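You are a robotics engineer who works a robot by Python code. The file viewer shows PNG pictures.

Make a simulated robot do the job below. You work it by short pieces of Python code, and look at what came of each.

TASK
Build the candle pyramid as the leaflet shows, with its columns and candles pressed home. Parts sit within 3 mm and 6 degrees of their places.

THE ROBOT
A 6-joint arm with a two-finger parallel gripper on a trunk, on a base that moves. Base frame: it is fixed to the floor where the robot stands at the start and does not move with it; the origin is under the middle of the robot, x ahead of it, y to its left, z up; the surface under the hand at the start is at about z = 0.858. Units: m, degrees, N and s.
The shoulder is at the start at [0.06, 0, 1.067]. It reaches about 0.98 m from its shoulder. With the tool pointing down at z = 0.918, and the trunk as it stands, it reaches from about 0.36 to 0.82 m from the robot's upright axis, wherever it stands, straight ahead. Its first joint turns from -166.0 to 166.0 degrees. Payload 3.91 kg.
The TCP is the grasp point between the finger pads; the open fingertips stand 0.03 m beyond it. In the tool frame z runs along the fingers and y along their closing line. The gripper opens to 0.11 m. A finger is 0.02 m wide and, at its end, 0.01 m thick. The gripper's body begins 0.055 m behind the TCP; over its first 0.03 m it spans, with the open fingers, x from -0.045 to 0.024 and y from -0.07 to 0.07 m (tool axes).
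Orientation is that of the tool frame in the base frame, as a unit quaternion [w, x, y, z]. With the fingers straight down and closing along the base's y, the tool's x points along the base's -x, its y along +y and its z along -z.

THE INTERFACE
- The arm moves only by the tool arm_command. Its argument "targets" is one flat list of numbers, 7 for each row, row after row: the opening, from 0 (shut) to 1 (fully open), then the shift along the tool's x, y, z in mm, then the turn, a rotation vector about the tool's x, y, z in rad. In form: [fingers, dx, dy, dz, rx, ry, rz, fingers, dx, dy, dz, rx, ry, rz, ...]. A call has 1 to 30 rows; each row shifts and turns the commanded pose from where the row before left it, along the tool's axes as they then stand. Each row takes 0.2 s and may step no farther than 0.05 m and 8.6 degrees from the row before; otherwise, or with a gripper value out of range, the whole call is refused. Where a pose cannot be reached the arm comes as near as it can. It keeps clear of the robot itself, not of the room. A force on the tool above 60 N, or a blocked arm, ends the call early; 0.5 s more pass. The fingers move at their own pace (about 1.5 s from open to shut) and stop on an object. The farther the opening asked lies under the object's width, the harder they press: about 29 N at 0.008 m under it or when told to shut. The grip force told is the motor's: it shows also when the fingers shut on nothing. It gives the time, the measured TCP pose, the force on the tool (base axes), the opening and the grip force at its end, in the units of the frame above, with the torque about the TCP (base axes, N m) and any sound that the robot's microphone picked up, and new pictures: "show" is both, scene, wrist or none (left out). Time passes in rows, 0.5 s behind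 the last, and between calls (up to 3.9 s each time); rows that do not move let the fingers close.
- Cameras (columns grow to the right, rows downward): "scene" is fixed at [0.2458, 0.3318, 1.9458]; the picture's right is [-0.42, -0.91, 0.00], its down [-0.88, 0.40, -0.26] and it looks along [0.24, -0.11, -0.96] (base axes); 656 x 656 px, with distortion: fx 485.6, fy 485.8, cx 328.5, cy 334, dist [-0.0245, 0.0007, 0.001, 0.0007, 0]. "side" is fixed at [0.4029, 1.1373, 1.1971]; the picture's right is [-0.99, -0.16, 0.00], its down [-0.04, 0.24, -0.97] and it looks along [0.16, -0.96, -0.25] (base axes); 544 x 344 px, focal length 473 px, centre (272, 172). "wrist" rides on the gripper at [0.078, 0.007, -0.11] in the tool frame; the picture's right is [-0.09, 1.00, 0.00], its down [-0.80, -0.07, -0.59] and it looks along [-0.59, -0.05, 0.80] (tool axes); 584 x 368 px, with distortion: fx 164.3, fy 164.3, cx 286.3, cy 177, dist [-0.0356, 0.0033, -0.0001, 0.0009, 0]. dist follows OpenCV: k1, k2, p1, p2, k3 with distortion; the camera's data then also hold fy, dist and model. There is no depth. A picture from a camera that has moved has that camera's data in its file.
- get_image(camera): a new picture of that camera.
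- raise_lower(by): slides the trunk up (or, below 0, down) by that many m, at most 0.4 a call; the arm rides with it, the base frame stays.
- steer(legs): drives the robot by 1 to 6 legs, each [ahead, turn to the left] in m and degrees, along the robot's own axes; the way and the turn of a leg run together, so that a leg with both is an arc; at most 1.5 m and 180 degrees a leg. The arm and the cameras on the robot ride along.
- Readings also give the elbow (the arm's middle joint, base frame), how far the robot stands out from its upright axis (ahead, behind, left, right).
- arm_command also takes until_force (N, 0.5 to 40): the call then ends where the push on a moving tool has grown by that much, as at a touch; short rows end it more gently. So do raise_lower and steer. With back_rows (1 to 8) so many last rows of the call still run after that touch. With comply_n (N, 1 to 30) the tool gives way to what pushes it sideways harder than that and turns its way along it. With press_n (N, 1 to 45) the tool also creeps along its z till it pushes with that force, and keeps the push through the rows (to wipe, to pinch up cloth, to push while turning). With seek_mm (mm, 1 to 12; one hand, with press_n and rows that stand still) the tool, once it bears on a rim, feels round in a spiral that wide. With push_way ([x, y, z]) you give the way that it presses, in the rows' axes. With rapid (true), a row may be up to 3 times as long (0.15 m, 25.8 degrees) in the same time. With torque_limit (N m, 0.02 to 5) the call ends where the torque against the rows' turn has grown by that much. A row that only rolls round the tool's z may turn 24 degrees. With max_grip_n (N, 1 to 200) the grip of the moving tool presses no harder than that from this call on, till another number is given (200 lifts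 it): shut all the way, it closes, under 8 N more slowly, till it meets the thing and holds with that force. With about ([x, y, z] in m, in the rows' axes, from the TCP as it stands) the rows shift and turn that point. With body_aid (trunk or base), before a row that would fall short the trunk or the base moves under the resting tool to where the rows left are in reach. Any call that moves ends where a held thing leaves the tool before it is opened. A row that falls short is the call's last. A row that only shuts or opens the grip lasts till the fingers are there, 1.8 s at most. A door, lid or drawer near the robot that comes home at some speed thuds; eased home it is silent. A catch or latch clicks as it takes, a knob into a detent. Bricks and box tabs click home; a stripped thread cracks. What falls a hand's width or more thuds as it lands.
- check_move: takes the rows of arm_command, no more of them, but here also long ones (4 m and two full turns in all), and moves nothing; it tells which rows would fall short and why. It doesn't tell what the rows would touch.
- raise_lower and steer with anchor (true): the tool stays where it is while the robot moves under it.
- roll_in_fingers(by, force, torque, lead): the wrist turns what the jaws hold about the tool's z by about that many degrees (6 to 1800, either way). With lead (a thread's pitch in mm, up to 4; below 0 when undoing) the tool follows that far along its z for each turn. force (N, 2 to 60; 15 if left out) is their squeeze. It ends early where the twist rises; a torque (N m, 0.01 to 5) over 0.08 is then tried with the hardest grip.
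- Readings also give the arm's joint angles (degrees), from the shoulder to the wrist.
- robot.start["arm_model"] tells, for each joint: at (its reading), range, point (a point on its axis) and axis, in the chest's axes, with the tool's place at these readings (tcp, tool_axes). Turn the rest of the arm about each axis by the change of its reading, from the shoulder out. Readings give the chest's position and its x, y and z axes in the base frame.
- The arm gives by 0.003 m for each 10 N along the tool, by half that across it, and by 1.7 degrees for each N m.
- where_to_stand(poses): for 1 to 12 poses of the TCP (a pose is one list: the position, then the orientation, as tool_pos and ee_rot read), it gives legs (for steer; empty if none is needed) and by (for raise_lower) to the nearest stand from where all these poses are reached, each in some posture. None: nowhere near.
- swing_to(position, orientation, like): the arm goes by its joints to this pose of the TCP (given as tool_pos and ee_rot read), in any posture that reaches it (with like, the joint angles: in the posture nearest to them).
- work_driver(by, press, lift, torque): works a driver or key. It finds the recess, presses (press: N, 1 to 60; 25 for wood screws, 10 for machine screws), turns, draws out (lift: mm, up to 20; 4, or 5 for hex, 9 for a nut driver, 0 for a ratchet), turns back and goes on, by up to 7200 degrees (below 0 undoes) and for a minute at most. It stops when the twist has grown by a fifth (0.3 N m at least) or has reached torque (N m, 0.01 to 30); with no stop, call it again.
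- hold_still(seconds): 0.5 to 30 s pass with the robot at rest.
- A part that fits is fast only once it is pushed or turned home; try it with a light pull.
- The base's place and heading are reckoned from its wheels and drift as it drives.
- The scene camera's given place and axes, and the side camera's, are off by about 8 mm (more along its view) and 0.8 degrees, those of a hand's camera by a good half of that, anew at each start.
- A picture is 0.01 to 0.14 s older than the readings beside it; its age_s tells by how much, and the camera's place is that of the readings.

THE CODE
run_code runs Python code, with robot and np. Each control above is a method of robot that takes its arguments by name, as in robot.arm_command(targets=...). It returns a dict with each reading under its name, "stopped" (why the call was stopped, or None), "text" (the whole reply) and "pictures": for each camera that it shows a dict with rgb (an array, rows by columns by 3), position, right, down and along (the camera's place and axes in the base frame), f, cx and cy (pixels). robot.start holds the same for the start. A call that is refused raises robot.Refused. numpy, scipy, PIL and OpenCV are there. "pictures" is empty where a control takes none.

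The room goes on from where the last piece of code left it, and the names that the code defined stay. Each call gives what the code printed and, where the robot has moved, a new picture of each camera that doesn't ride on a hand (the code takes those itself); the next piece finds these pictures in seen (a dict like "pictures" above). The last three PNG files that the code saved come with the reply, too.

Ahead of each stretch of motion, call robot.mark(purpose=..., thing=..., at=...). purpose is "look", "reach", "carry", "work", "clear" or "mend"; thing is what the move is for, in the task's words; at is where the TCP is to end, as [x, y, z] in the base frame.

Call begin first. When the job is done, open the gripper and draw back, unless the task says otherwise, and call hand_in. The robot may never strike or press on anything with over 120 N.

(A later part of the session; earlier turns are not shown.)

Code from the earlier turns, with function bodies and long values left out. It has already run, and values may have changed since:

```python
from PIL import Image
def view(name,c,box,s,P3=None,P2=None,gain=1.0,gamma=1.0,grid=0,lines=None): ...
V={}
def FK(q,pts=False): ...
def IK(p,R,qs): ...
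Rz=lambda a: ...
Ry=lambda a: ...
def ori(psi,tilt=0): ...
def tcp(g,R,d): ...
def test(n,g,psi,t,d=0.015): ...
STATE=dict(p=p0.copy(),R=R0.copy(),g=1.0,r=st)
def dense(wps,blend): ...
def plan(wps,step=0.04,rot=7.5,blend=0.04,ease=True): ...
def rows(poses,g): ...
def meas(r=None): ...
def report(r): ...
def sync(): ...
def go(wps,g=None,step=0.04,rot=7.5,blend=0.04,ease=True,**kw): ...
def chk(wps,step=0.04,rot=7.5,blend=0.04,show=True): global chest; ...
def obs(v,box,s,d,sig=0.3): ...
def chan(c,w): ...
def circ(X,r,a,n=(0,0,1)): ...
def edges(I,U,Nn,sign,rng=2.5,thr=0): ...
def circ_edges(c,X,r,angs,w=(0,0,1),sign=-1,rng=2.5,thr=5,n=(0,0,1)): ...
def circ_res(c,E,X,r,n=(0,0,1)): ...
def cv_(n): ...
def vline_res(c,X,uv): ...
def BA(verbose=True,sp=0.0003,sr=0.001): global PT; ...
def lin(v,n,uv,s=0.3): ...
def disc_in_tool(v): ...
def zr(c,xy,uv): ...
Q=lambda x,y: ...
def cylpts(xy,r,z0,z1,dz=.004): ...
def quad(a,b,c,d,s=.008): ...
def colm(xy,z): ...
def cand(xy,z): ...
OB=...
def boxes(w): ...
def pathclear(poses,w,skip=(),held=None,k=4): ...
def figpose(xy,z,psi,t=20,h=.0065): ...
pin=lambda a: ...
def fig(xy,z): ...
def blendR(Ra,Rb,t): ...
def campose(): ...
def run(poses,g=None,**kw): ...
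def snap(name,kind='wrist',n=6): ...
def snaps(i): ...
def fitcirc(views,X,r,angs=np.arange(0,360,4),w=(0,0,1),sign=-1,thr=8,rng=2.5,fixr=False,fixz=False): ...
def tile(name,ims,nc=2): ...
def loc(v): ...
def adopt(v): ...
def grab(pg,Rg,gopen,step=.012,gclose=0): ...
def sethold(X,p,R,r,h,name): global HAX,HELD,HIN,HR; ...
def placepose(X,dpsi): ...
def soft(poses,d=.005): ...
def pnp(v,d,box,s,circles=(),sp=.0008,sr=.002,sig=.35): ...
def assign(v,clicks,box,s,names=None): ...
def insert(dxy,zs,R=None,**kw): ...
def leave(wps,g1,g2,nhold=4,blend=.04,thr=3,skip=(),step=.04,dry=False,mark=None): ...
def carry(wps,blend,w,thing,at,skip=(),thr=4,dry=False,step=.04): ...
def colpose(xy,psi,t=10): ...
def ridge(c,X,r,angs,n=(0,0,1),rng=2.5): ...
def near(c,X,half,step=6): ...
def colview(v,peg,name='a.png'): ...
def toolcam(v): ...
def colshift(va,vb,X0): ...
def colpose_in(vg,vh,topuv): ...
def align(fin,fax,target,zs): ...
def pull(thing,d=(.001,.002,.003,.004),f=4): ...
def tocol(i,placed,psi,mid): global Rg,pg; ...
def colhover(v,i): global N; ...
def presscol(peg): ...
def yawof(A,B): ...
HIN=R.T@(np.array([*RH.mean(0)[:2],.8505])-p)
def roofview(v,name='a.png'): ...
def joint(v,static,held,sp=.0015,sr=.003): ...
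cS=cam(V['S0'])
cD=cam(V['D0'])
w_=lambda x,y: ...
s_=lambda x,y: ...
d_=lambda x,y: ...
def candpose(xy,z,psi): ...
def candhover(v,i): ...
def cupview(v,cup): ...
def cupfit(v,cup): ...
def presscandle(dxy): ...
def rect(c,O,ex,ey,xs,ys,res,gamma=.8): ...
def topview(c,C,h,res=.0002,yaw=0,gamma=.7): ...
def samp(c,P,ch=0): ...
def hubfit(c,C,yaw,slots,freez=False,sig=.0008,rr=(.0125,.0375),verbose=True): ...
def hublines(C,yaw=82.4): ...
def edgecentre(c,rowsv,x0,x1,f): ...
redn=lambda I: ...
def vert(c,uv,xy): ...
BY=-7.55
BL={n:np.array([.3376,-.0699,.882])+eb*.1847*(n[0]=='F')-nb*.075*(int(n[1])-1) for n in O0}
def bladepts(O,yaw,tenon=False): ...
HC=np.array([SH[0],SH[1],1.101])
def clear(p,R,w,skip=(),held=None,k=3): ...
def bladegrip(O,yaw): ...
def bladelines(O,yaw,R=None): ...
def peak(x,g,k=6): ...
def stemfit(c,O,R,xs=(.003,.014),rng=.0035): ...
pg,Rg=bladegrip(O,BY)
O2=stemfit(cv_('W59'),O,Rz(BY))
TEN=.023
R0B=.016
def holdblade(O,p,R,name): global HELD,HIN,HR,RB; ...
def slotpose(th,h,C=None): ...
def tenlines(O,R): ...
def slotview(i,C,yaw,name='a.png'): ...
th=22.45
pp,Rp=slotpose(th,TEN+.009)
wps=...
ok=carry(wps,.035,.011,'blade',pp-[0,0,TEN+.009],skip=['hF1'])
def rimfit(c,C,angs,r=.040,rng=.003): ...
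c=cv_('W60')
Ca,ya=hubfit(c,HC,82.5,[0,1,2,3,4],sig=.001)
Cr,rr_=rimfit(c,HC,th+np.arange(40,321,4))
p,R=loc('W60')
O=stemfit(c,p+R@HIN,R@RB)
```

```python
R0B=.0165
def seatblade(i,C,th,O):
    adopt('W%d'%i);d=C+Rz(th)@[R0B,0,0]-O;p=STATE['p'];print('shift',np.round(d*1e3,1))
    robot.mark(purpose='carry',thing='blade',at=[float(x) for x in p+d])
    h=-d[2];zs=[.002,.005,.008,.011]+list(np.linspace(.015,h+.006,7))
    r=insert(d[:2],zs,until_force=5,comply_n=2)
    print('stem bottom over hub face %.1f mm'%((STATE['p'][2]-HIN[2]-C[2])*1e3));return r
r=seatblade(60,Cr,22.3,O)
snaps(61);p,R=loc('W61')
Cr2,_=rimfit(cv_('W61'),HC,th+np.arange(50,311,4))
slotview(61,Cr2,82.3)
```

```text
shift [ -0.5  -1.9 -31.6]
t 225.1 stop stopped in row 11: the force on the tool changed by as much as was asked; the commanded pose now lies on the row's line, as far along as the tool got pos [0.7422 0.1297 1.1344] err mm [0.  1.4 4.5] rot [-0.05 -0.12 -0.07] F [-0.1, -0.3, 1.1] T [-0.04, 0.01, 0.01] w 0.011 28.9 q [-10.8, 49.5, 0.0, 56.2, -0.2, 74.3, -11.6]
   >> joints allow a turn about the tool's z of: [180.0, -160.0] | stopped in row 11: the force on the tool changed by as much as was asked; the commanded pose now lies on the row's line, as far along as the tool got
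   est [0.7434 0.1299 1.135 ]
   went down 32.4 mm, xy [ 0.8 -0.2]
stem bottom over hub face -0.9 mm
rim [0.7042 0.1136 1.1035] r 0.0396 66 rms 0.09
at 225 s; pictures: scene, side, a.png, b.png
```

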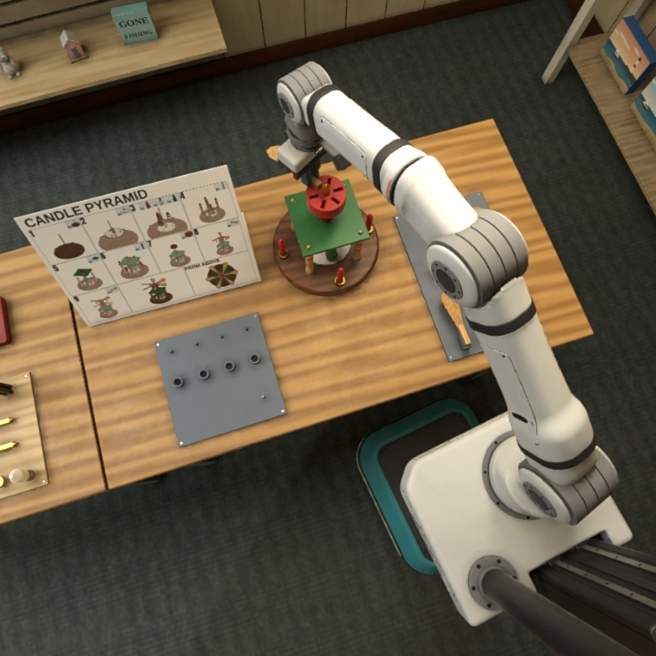

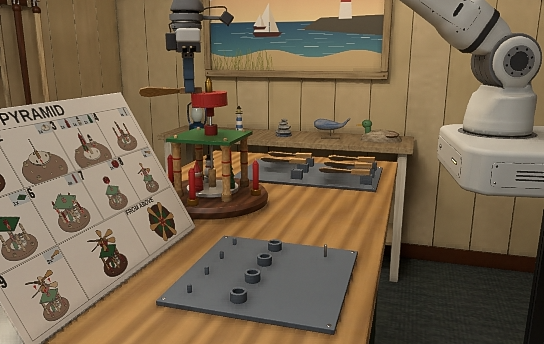

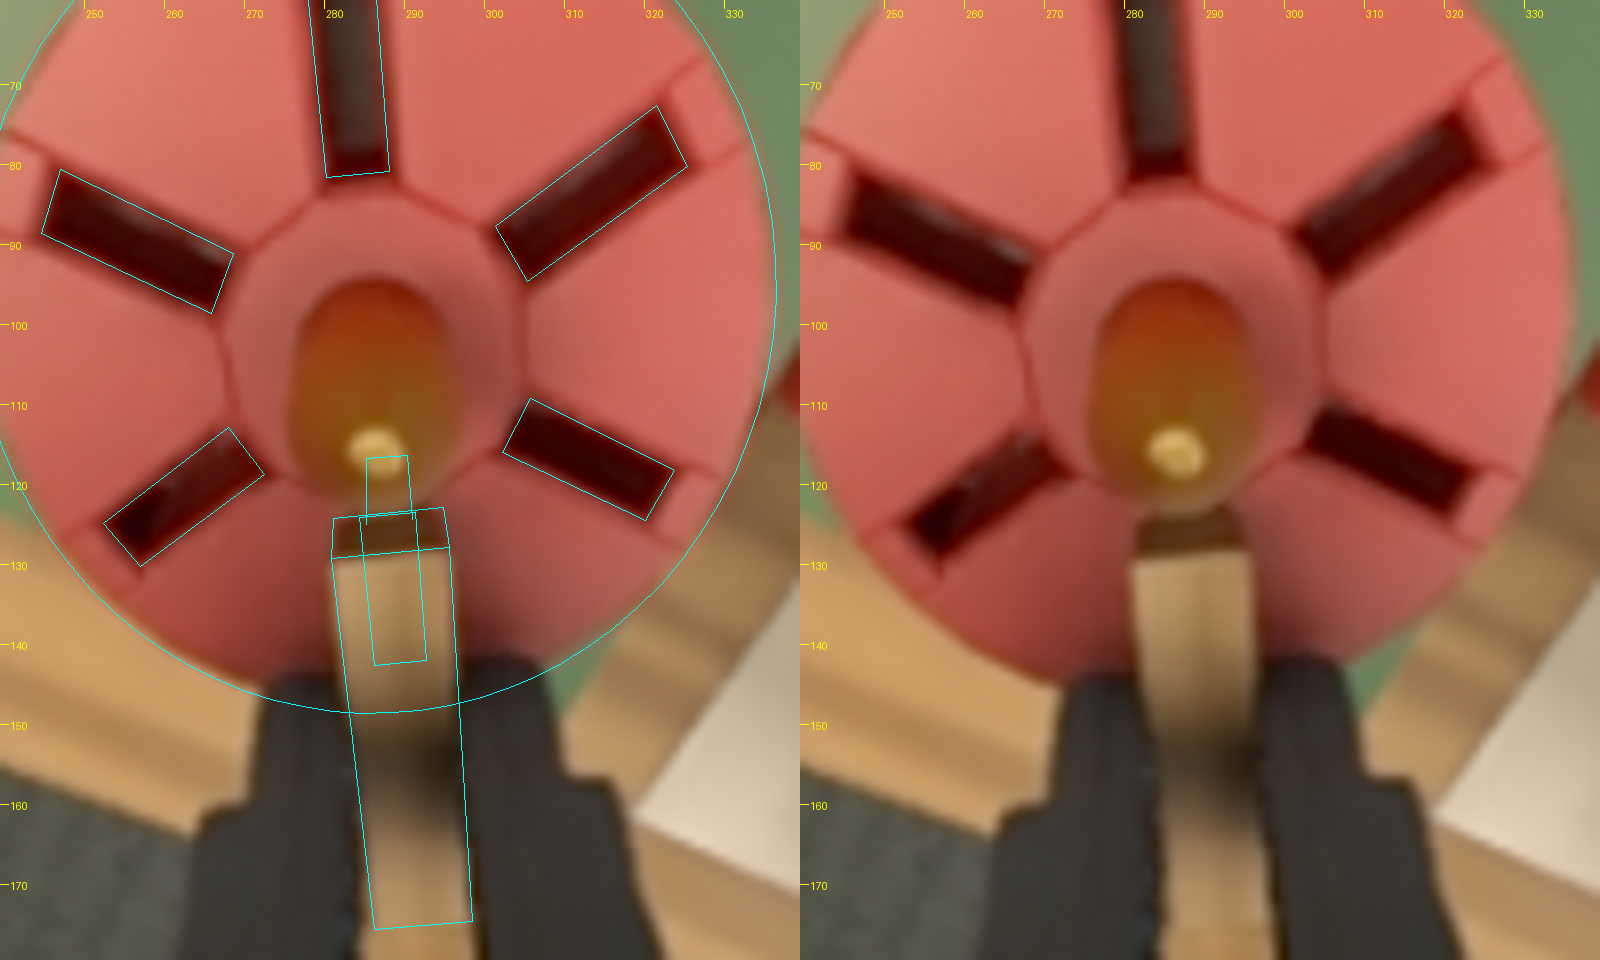

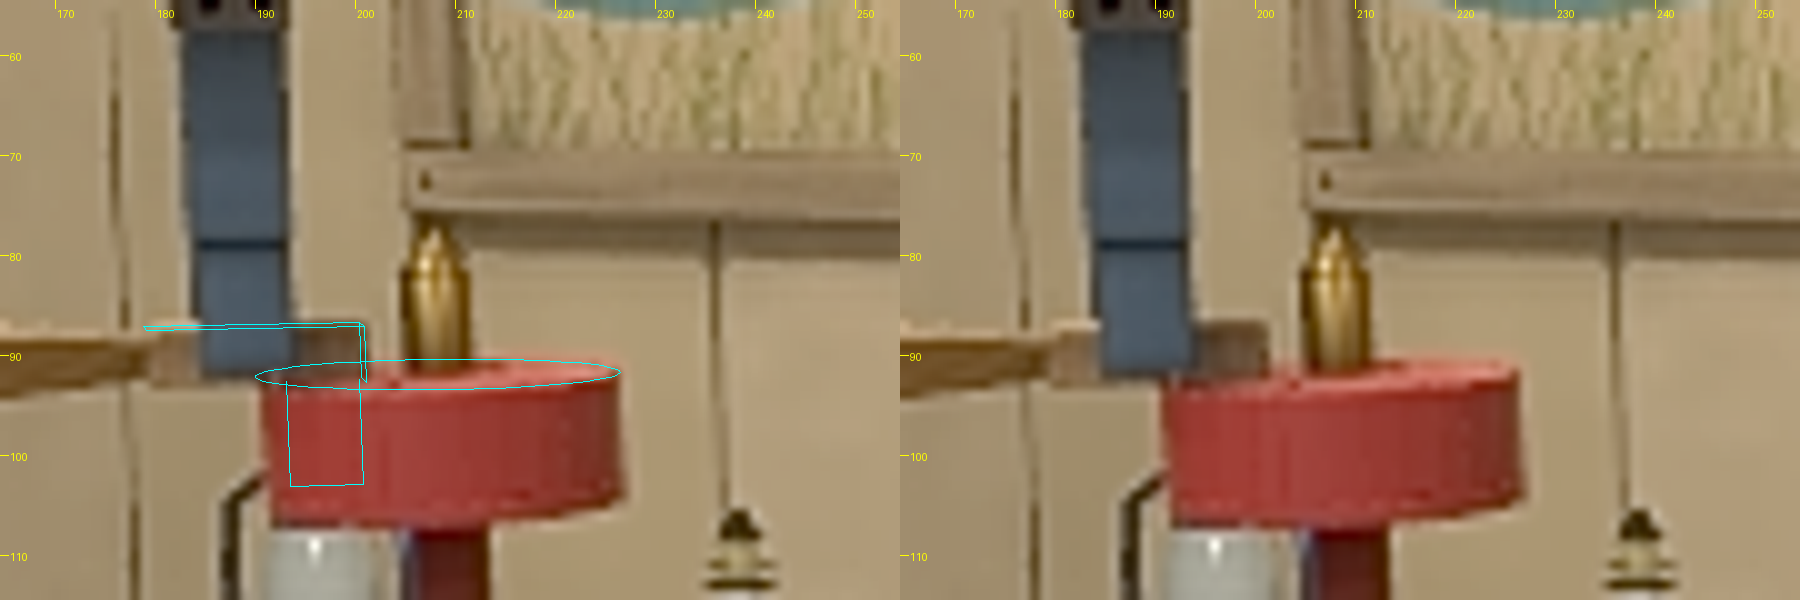

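```python
HYAW=82.3
def nextblade(th,name,i,via=None):
    OB['w%d'%round(th)]=bladepts(HC+Rz(th)@[R0B,0,0],th)
    p0,R0=STATE['p'].copy(),STATE['R'].copy()
    pg,Rg=bladegrip(BL[name]+[-.001,-.0003,0],BY)
    wps=[(p0+[0,0,.058],R0)]+via+[(pg+[.002,.003,.10],Rg),(pg+[0,0,.045],Rg),(pg+[0,0,.018],Rg)]
    robot.mark(purpose='clear',thing='blade',at=[float(x) for x in p0+[0,0,.058]])
    t0=STATE['r']['time_s']
    poses,G=leave(wps,.23,.26,blend=.024,skip=['hub','shaft'],mark=dict(purpose='reach',thing='blade',at=[float(x) for x in pg]))
    if STATE['r']['time_s']==t0: return None
    snaps(i);O=stemfit(cv_('W%d'%i),BL[name]+[-.001,-.0003,0],Rz(BY));print('off',O-BL[name])
    a=view(None,cv_('W%d'%i),(255,90,325,180),8,grid=10,gamma=.8,lines=bladelines(O,BY))
    c_=view(None,dict(cS,rgb=V['S%d'%i]['rgb']),(250,115,405,270),4.6,gamma=.8,lines=hublines(HC,HYAW))
    tile('a.png',[a,c_],2)
    view('b.png',dict(cD,rgb=V['D%d'%i]['rgb']),(130,60,290,145),9,gamma=.7,grid=10,lines=[circ(HC,.04,np.arange(0,361,5))])
    return O
O=nextblade(22.3,'F2',62,[(np.array([.64,-.02,1.165]),ori(8,0))])
hubfit(dict(cS,rgb=V['S62']['rgb']),HC,82.4,[0,1,2,3],sig=.0011)
```

```text
17 [(6.3, 'w22', 'tip+', 0), (11.6, 'bF2', 'tip+', 16), (21.4, 'finial', 'tip+', 4), (22.0, 'hF2', 'tip+', 16), (44.6, 'bF3', 'tip-', 16)]
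ik 0.0 [-11.  29.  52.  -0.  29. -12.] [ 20.  50. 109.  -0.  80. -10.] max step [3. 5. 9. 0. 5. 1.]
t 229.4 stop None pos [ 0.536  -0.1744  0.9337] err mm [-0.6 -2.   1.2] rot [ 0.11 -0.12  0.33] F [0.3, -0.4, 0.9] T [-0.02, -0.02, 0.0] w 0.0289 0.1 q [20.2, 41.9, 0.0, 109.4, 0.3, 28.6, -13.2]
   >> joints allow a turn about the tool's z of: [180.0, -160.0]
   est [ 0.5364 -0.1731  0.9328]
stem [ 0.5107 -0.1681  0.882 ] width 12.0
off [-0.0002  0.0005  0.    ]
hub [0.7044 0.1147 1.1035] yaw 83.10 rms 0.064
at 229 s; pictures: scene, side, a.png, b.png
```

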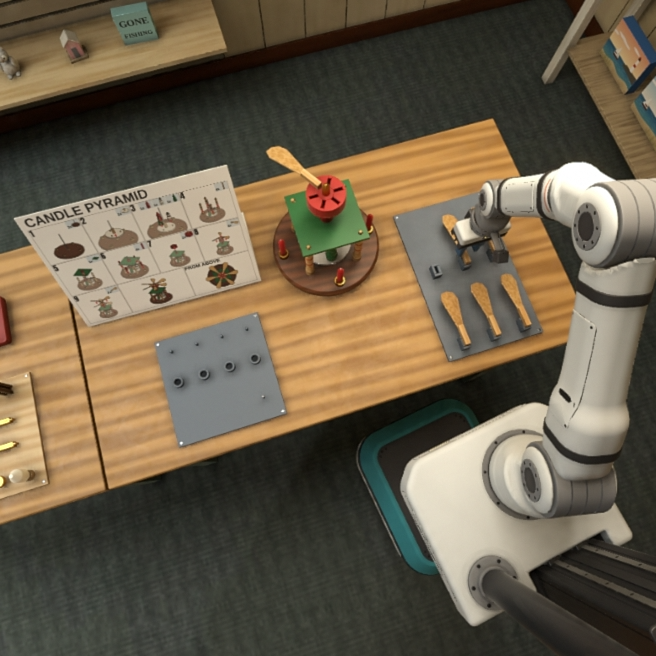

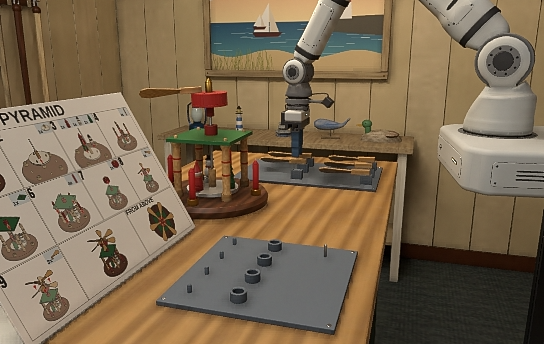

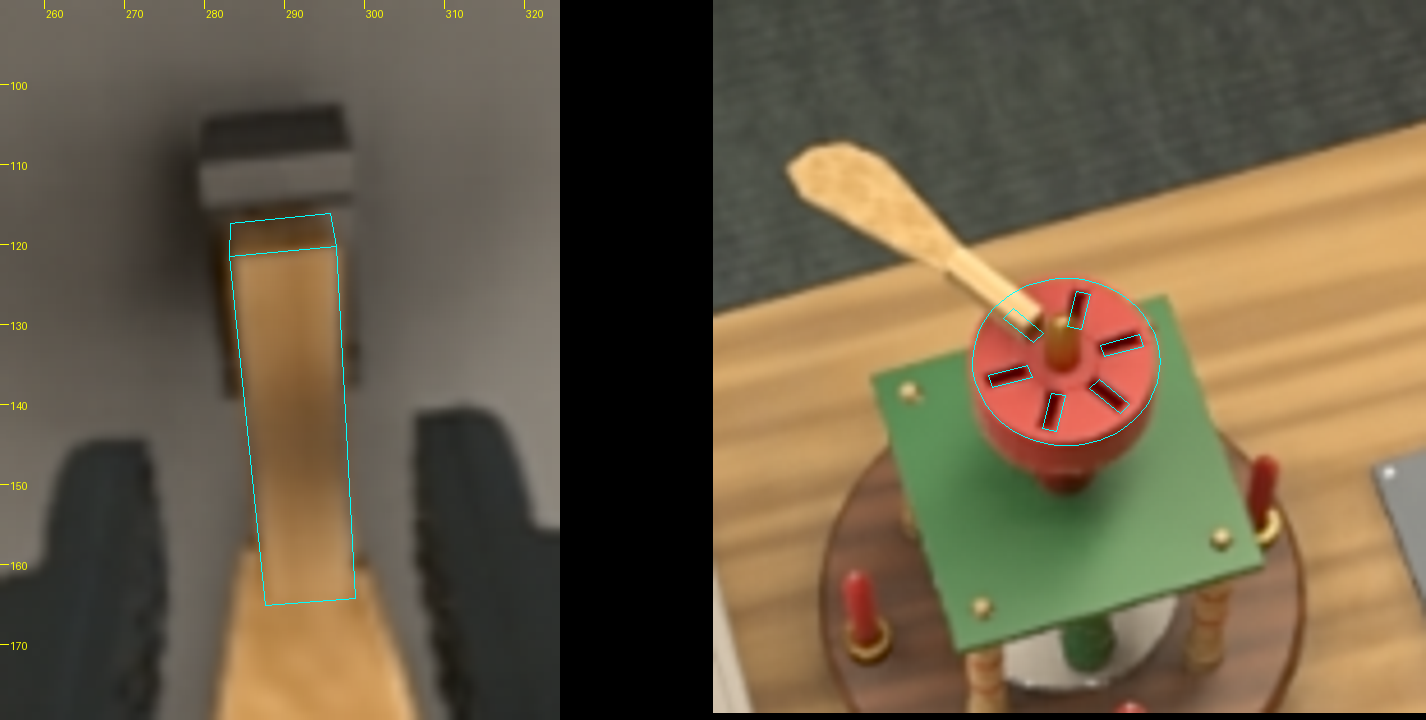

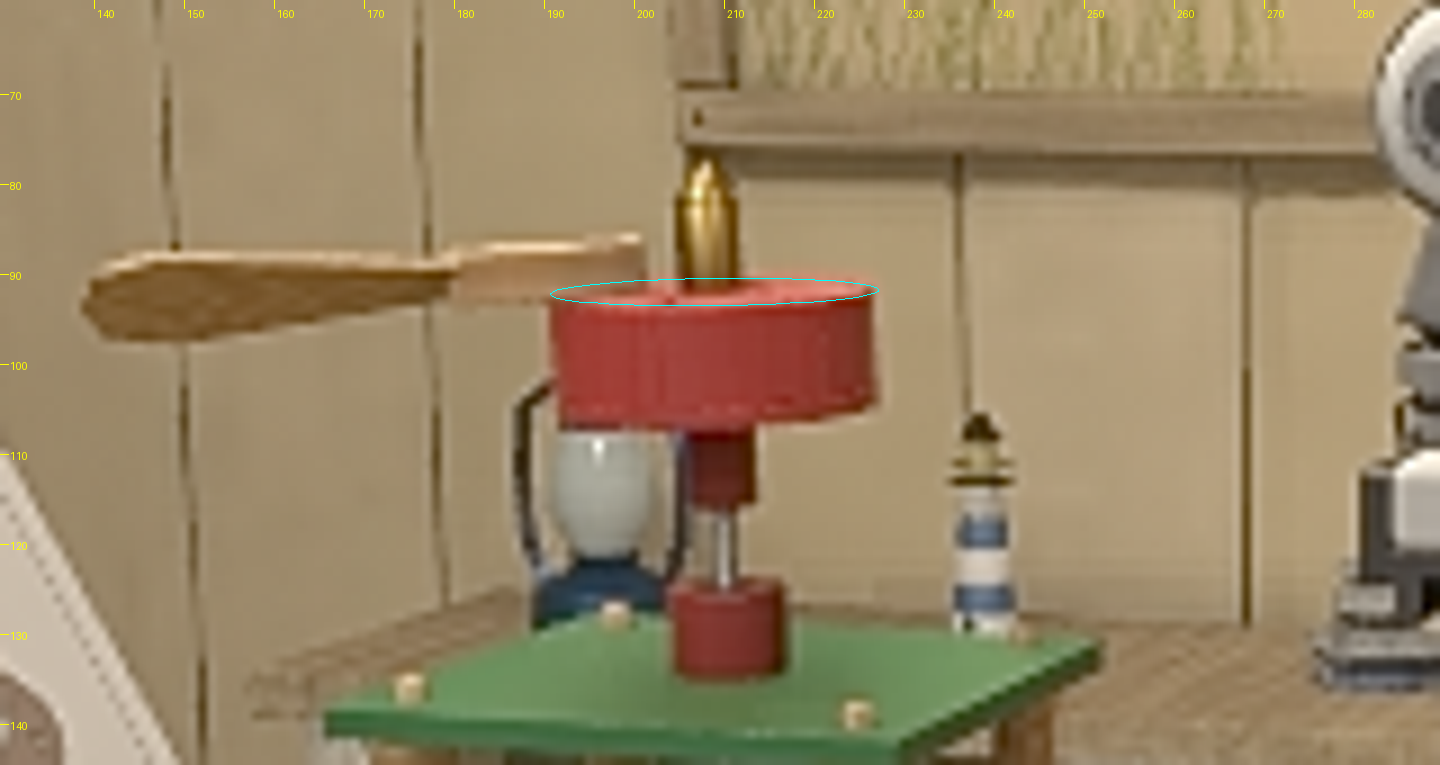

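```python
def takeblade(O,name,i):
    adopt('W%d'%(i-1));pg,Rg=bladegrip(O,BY);r=grab(pg,Rg,.26);snaps(i)
    assert .0100<r['grip_width']<.0125,r['grip_width']
    O2=stemfit(cv_('W%d'%i),O,Rz(BY));p,R=loc('W%d'%i);print('in hand',R.T@(O2-p));holdblade(O2,p,R,name);return p,R
def slotfit(i,th,slots,occ=()):
    c=cv_('W%d'%i);angs=[a for a in th+np.arange(40,321,4) if all(abs((a-o+180)%360-180)>22 for o in occ)]
    Cr,_=rimfit(c,HC,angs)
    Ca,ya=hubfit(c,Cr,HYAW,slots,sig=.001)
    p,R=loc('W%d'%i);O=stemfit(c,p+R@HIN,R@RB);print('pred',p+R@HIN,'tool yaw %.2f'%np.degrees(np.arctan2(-R[1,0],-R[0,0])))
    t=ya+60*round((th-ya)/60)
    for C_ in (Ca,Cr): print(np.round(Rz(-t)@(C_+Rz(t)@[R0B,0,0]-O)*1e3,1))
    view('a.png',c,(230,35,340,150),8,grid=10,gamma=.7,lines=hublines(Cr,ya)+bladelines(O,0,R@RB)+tenlines(O,R@RB)[:1])
    view('b.png',dict(cD,rgb=V['D%d'%i]['rgb']),(130,50,290,135),9,gamma=.7,grid=10,lines=[circ(Cr,.04,np.arange(0,361,5))]+tenlines(O,R@RB)[1:])
    return (Ca+Cr)/2,t,O
p,R=takeblade(O,'F2',63)
th=142.7
pp,Rp=slotpose(th,TEN+.009,HC+[.0005,.0005,0])
wps=[(p+[0,0,.07],R),(np.array([.56,-.12,1.10]),ori(30,0)),(np.array([.625,.05,1.205]),ori(105,0)),(pp+[0,0,.04],Rp),(pp,Rp)]
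ok=carry(wps,.03,.011,'blade',pp-[0,0,TEN+.009],skip=['hF2'])
if ok:
    snaps(64);Cf,tf,Of=slotfit(64,th,[0,2,3,4],occ=[22])
```

```text
t 231.5 stop None pos [ 0.5371 -0.1726  0.9129] err mm [-0.4 -1.  -1.6] rot [ 0.11 -0.12 -0.25] F [-1.2, -2.0, 0.7] T [-0.04, 0.01, -0.01] w 0.0109 28.5 q [19.9, 44.3, 0.0, 108.9, 0.2, 26.7, -12.2]
   >> joints allow a turn about the tool's z of: [180.0, -160.0]
   est [ 0.5375 -0.1719  0.9141]
stem [ 0.5099 -0.1685  0.882 ] width 12.0
in hand [ 0.0278 -0.0002  0.0321]
25 [(9.0, 'hub', 'tenon', 24), (9.4, 'finial', 'tenon', 24), (23.8, 'w22', 'tenon', 24), (33.2, 'bF3', 'pad2', 0), (40.7, 'shaft', 'tenon', 24), (50.6, 'hF1', 'tip+', 0)]
ik 0.0 [ -13.   24.   74.   -0.   27. -130.] [ 20.  44. 109.   0.  72. -12.] max step [2. 4. 3. 0. 4. 6.]
t 236.9 stop None pos [0.6685 0.1435 1.168 ] err mm [0.4 2.6 0.4] rot [ 0.22 -0.07  0.1 ] F [0.5, 0.1, 0.8] T [-0.02, 0.0, 0.03] w 0.0109 28.9 q [-13.1, 36.1, 0.0, 75.6, 0.2, 68.2, -129.6]
   >> joints allow a turn about the tool's z of: [300.0, -40.0]
   est [0.668  0.1419 1.1675]
rim [0.7029 0.1129 1.1035] r 0.0398 59 rms 0.08
hub [0.7032 0.1128 1.1035] yaw 82.25 rms 0.124
stem [0.6905 0.1252 1.1354] width 11.5
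pred [0.6902 0.1251 1.1354] tool yaw 142.72
[ -1.1   2.  -31.9]
[ -0.8   2.2 -31.9]
at 237 s; pictures: scene, side, a.png, b.png
```

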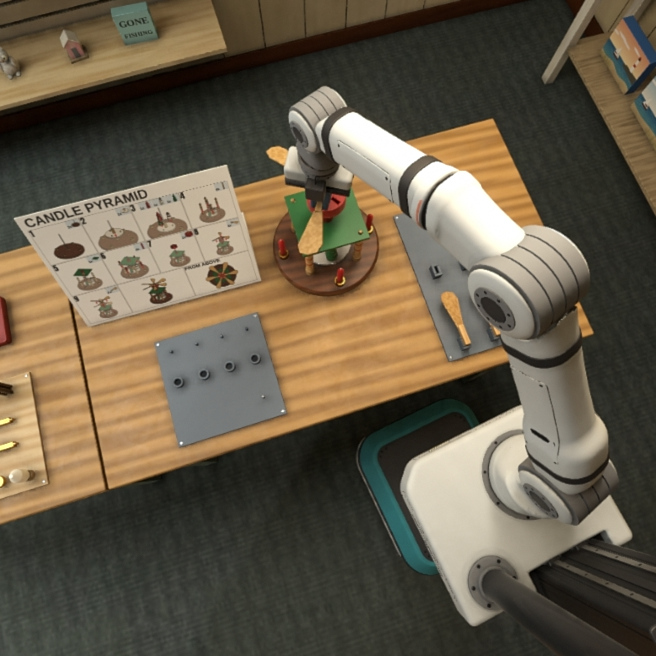

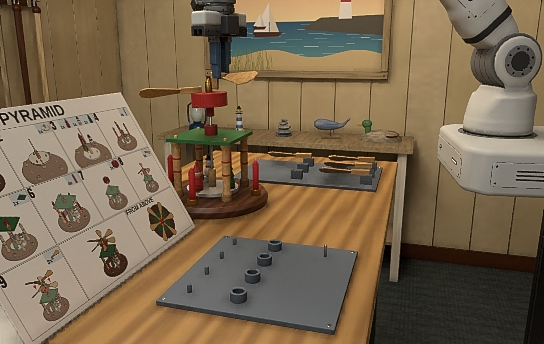

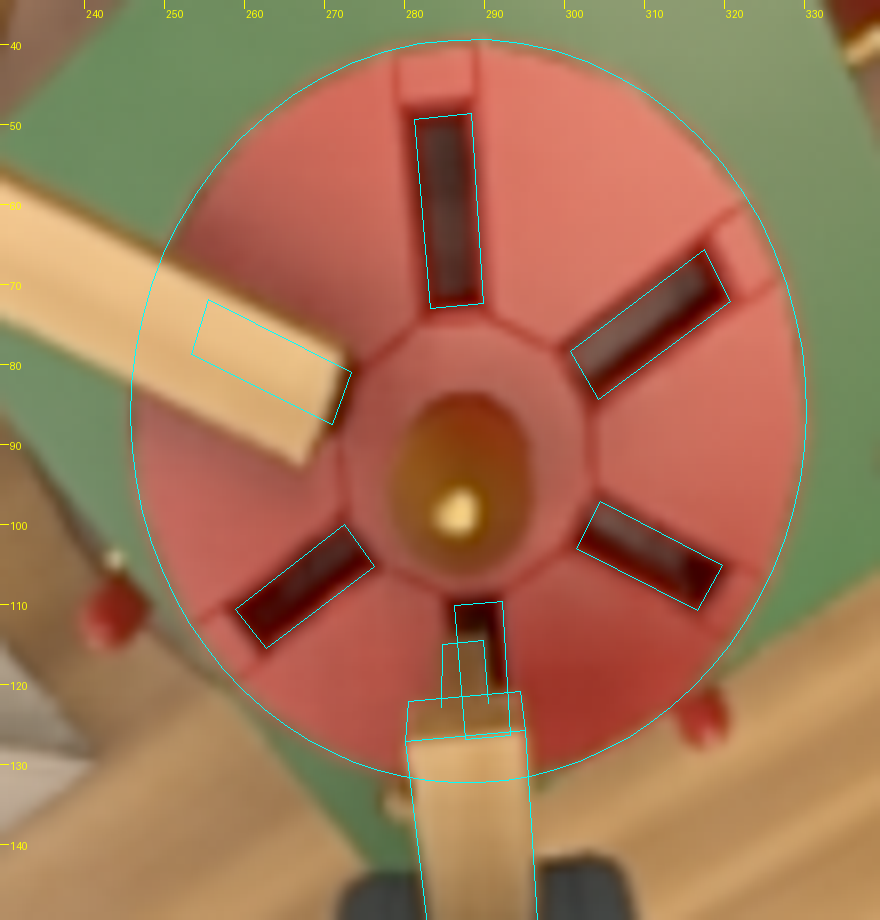

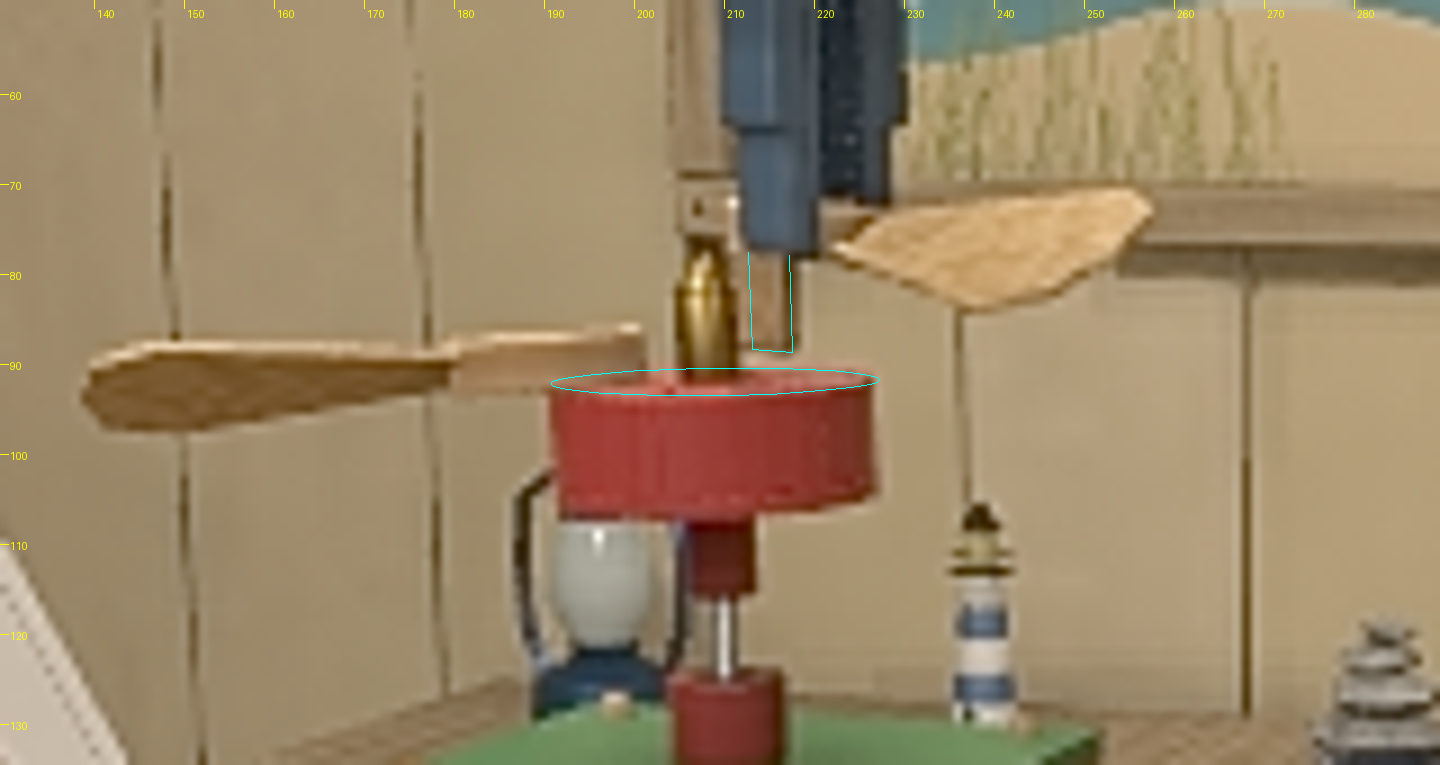

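```python
r=seatblade(64,Cf,tf,Of)
def afterseat(i,th,slots,occ):
    snaps(i);c=cv_('W%d'%i);p,R=loc('W%d'%i)
    Cr,_=rimfit(c,HC,[a for a in th+np.arange(50,311,4) if all(abs((a-o+180)%360-180)>22 for o in occ)])
    ya=HYAW
    if slots: Ca,ya=hubfit(c,Cr,HYAW,slots,sig=.001)
    O=stemfit(c,p+R@HIN,R@RB);t=ya+60*round((th-ya)/60);print('rest offset',np.round(Rz(-t)@(Cr+Rz(t)@[R0B,0,0]-O)*1e3,1))
    a=view(None,c,(220,30,350,160),5.5,grid=10,gamma=.7,lines=hublines(Cr,ya)+bladelines(O,0,R@RB))
    b=view(None,dict(cD,rgb=V['D%d'%i]['rgb']),(130,50,290,135),7,gamma=.7,grid=10)
    T=Image.new('RGB',(a.width+b.width,a.height));T.paste(a,(0,0));T.paste(b,(a.width,0));T.save('a.png');return t
t2=afterseat(65,tf,[0,2,3,4],[22])
```

```text
shift [ -0.5  -2.2 -31.9]
t 239.7 stop stopped in row 11: the force on the tool changed by as much as was asked; the commanded pose now lies on the row's line, as far along as the tool got pos [0.668  0.1401 1.1355] err mm [0.5 0.4 5.9] rot [0.19 0.08 0.08] F [-0.5, 1.7, 1.1] T [0.05, 0.08, 0.01] w 0.0109 29.2 q [-12.9, 37.6, 0.0, 78.1, 0.2, 64.3, -129.8]
   >> joints allow a turn about the tool's z of: [300.0, -40.0] | stopped in row 11: the force on the tool changed by as much as was asked; the commanded pose now lies on the row's line, as far along as the tool got
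   est [0.6677 0.1407 1.1348]
   went down 32.7 mm, xy [-0.3 -1.2]
stem bottom over hub face -0.8 mm
rim [0.703  0.1141 1.1035] r 0.0395 54 rms 0.07
hub [0.7034 0.114  1.1035] yaw 82.42 rms 0.106
stem [0.69   0.1243 1.1026] width 11.6
rest offset [-0.1  0.1  0.9]
at 240 s; pictures: scene, side, a.png
```

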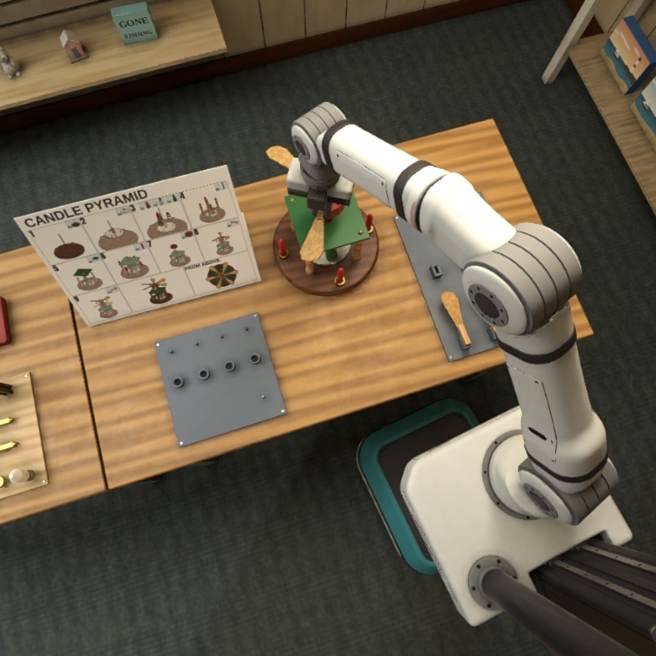

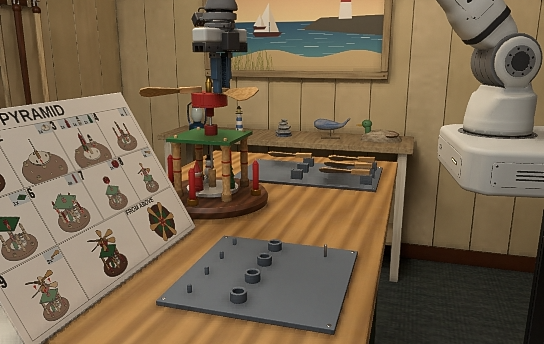

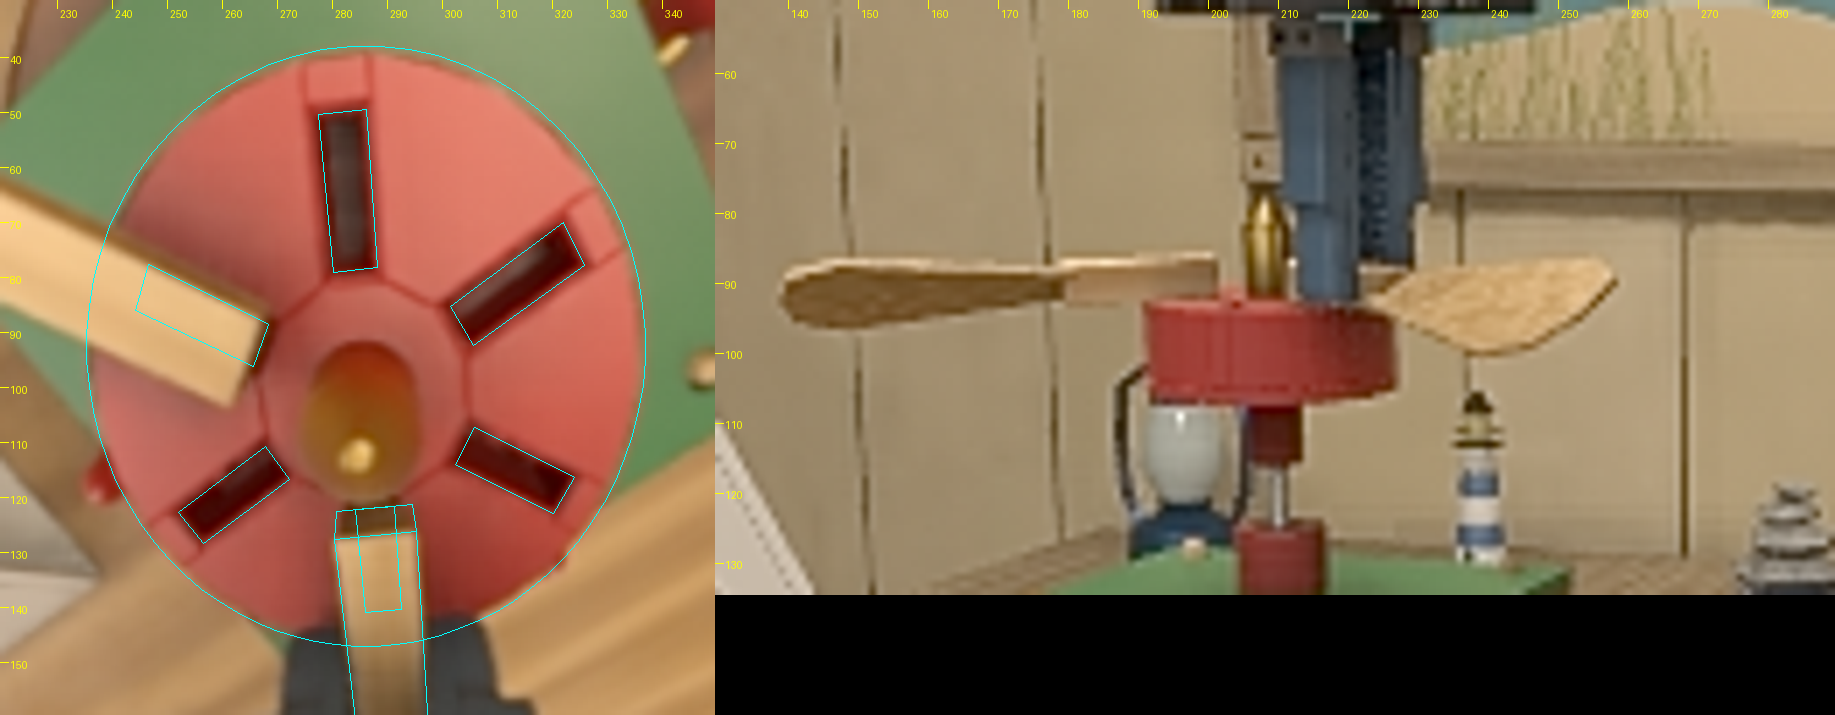

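```python
O=nextblade(142.4,'F3',66,[(np.array([.62,.03,1.18]),ori(100,0)),(np.array([.555,-.17,1.09]),ori(25,0))])
hubfit(dict(cS,rgb=V['S66']['rgb']),HC,82.4,[0,2,3],sig=.0011)
```

```text
26 [(6.4, 'w142', 'tip+', 0), (11.6, 'bF3', 'tip+', 25), (22.0, 'hF3', 'tip+', 25), (29.0, 'finial', 'tip+', 0), (37.1, 'w22', 'tip-', 0)]
ik 0.0 [ -13.   25.   75.   -0.   31. -130.] [ 28.  44. 105.   0.  70. -20.] max step [2. 4. 3. 0. 4. 6.]
t 245.8 stop None pos [ 0.5273 -0.2471  0.936 ] err mm [ 0.5 -0.4  3.5] rot [ 0.34 -0.02 -0.25] F [-0.1, -0.2, -0.2] T [0.01, 0.02, 0.02] w 0.029 0.1 q [27.9, 43.6, 0.0, 105.0, 0.3, 31.5, -20.5]
   >> joints allow a turn about the tool's z of: [190.0, -150.0]
   est [ 0.527  -0.2466  0.9339]
stem [ 0.4992 -0.2432  0.882 ] width 11.9
off [-0.0018 -0.0003  0.    ]
hub [0.7039 0.1152 1.1035] yaw 83.60 rms 0.068
at 246 s; pictures: scene, side, a.png, b.png
```

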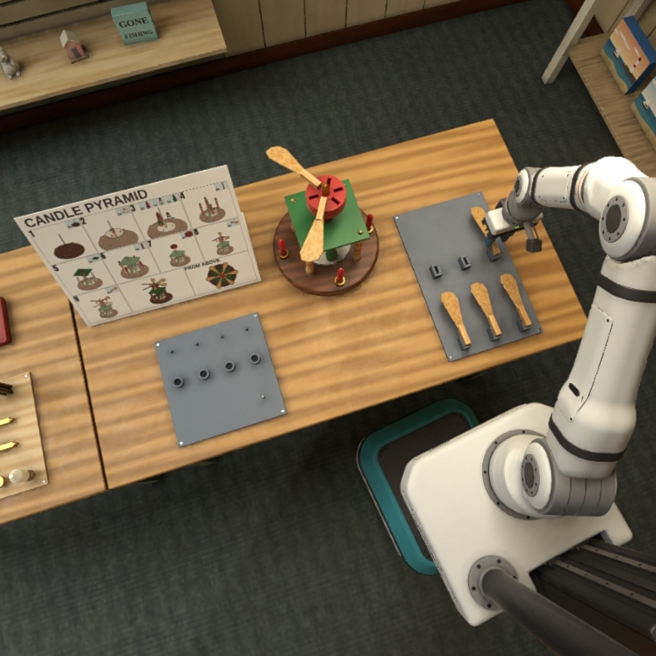

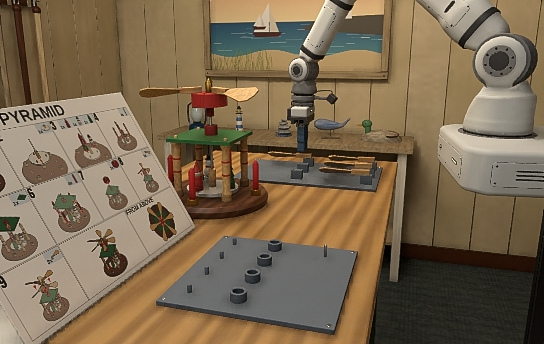

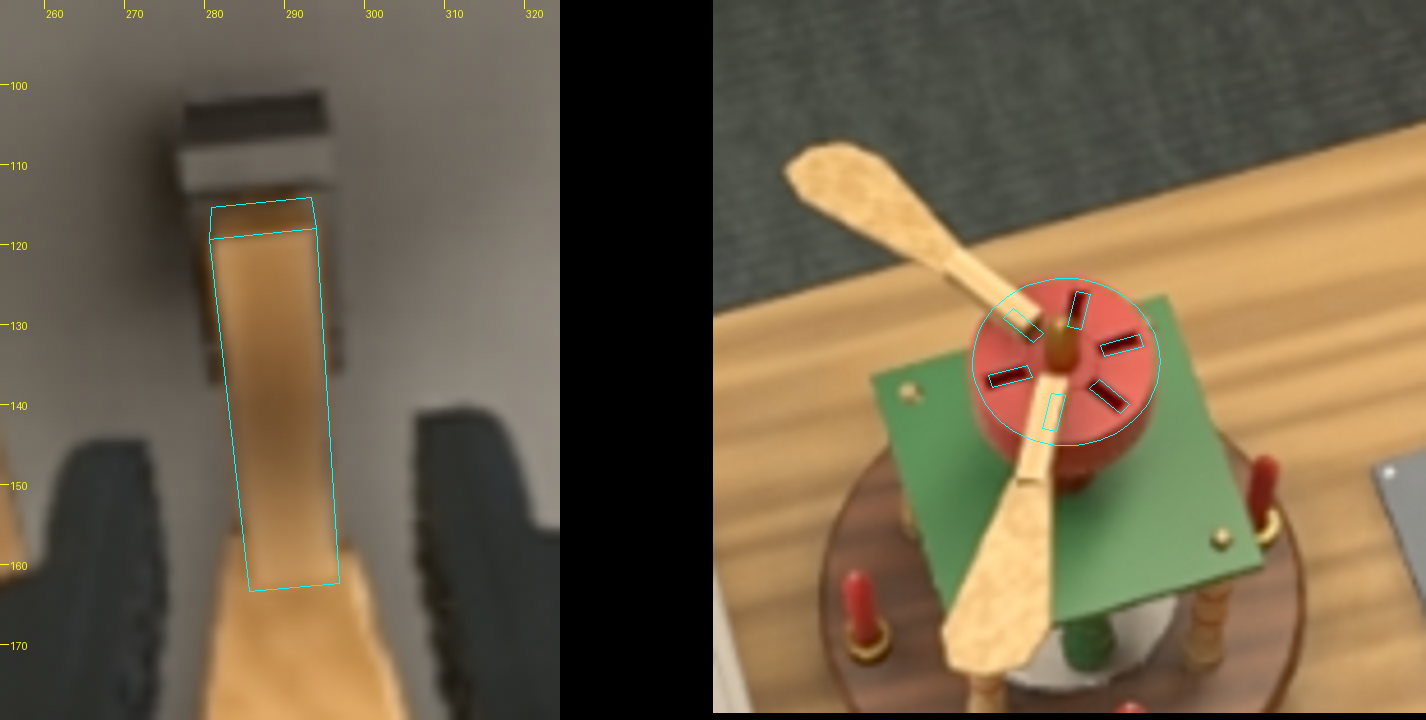

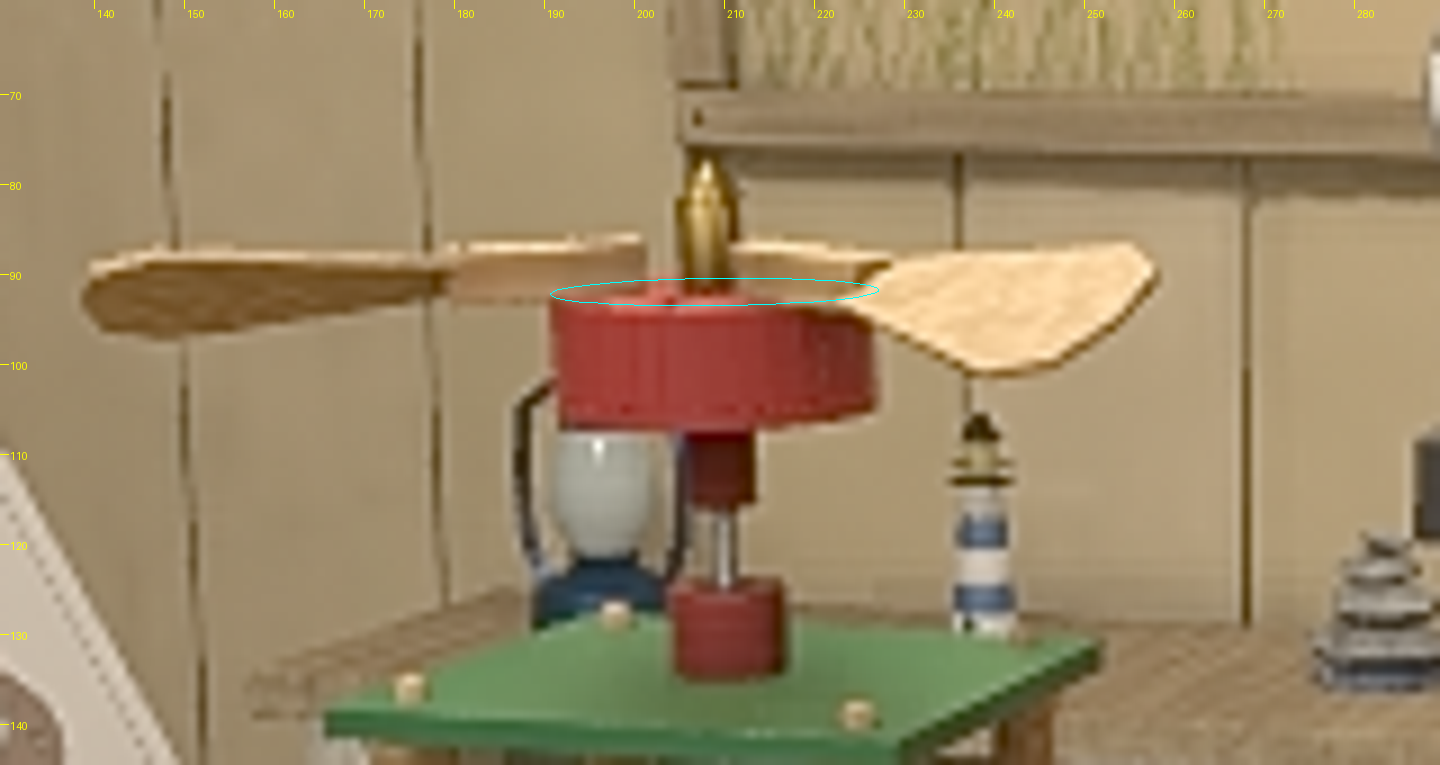

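```python
p,R=takeblade(O,'F3',67)
th=-97.4
pp,Rp=slotpose(th,TEN+.009,HC+[0,.0006,0])
wps=[(p+[0,0,.07],R),(np.array([.58,-.17,1.10]),ori(-40,0)),(np.array([.675,.0,1.20]),ori(-88,0)),(pp+[0,0,.033],Rp),(pp,Rp)]
ok=carry(wps,.028,.011,'blade',pp-[0,0,TEN+.009],skip=['hF3'])
if ok:
    snaps(68);Cf,tf,Of=slotfit(68,th,[0,2,4],occ=[22,142])
```

```text
t 247.6 stop None pos [ 0.5251 -0.2472  0.915 ] err mm [-0.9 -0.5  0.5] rot [-0.24 -0.1  -0.13] F [-1.1, 1.3, 1.1] T [0.05, 0.04, -0.01] w 0.0109 29.3 q [28.0, 45.8, 0.0, 105.0, 0.0, 29.1, -20.3]
   >> joints allow a turn about the tool's z of: [190.0, -150.0]
   est [ 0.5259 -0.2468  0.9147]
stem [ 0.5001 -0.2436  0.882 ] width 12.0
in hand [ 0.026  -0.0001  0.0327]
18 [(8.9, 'finial', 'tenon', 17), (9.0, 'hub', 'tenon', 17), (23.7, 'w142', 'tenon', 17), (23.7, 'w22', 'tenon', 17), (40.8, 'shaft', 'tenon', 17), (50.9, 'bN3', 'stem', 0)]
ik 0.0 [ -6.  29.  69.  -0.  30. -20.] [ 28.  45. 105.   0.  74. 104.] max step [ 3.  4.  5.  0.  4. 10.]
t 251.6 stop None pos [0.6976 0.0716 1.1677] err mm [ 0.3 -0.4 -0.5] rot [-0.16  0.01 -0.14] F [0.3, 0.3, 0.4] T [0.01, -0.02, 0.02] w 0.0109 28.7 q [-6.5, 38.8, 0.0, 70.7, -0.2, 70.5, 104.1]
   >> joints allow a turn about the tool's z of: [60.0, -270.0]
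   est [0.6975 0.0718 1.1679]
rim [0.7036 0.1131 1.1035] r 0.0399 49 rms 0.07
hub [0.7036 0.1136 1.1035] yaw 82.44 rms 0.118
stem [0.7006 0.0979 1.1352] width 10.7
pred [0.7009 0.0976 1.1352] tool yaw -97.42
[  0.5   1.  -31.7]
[  1.    0.9 -31.7]
at 252 s; pictures: scene, side, a.png, b.png
```

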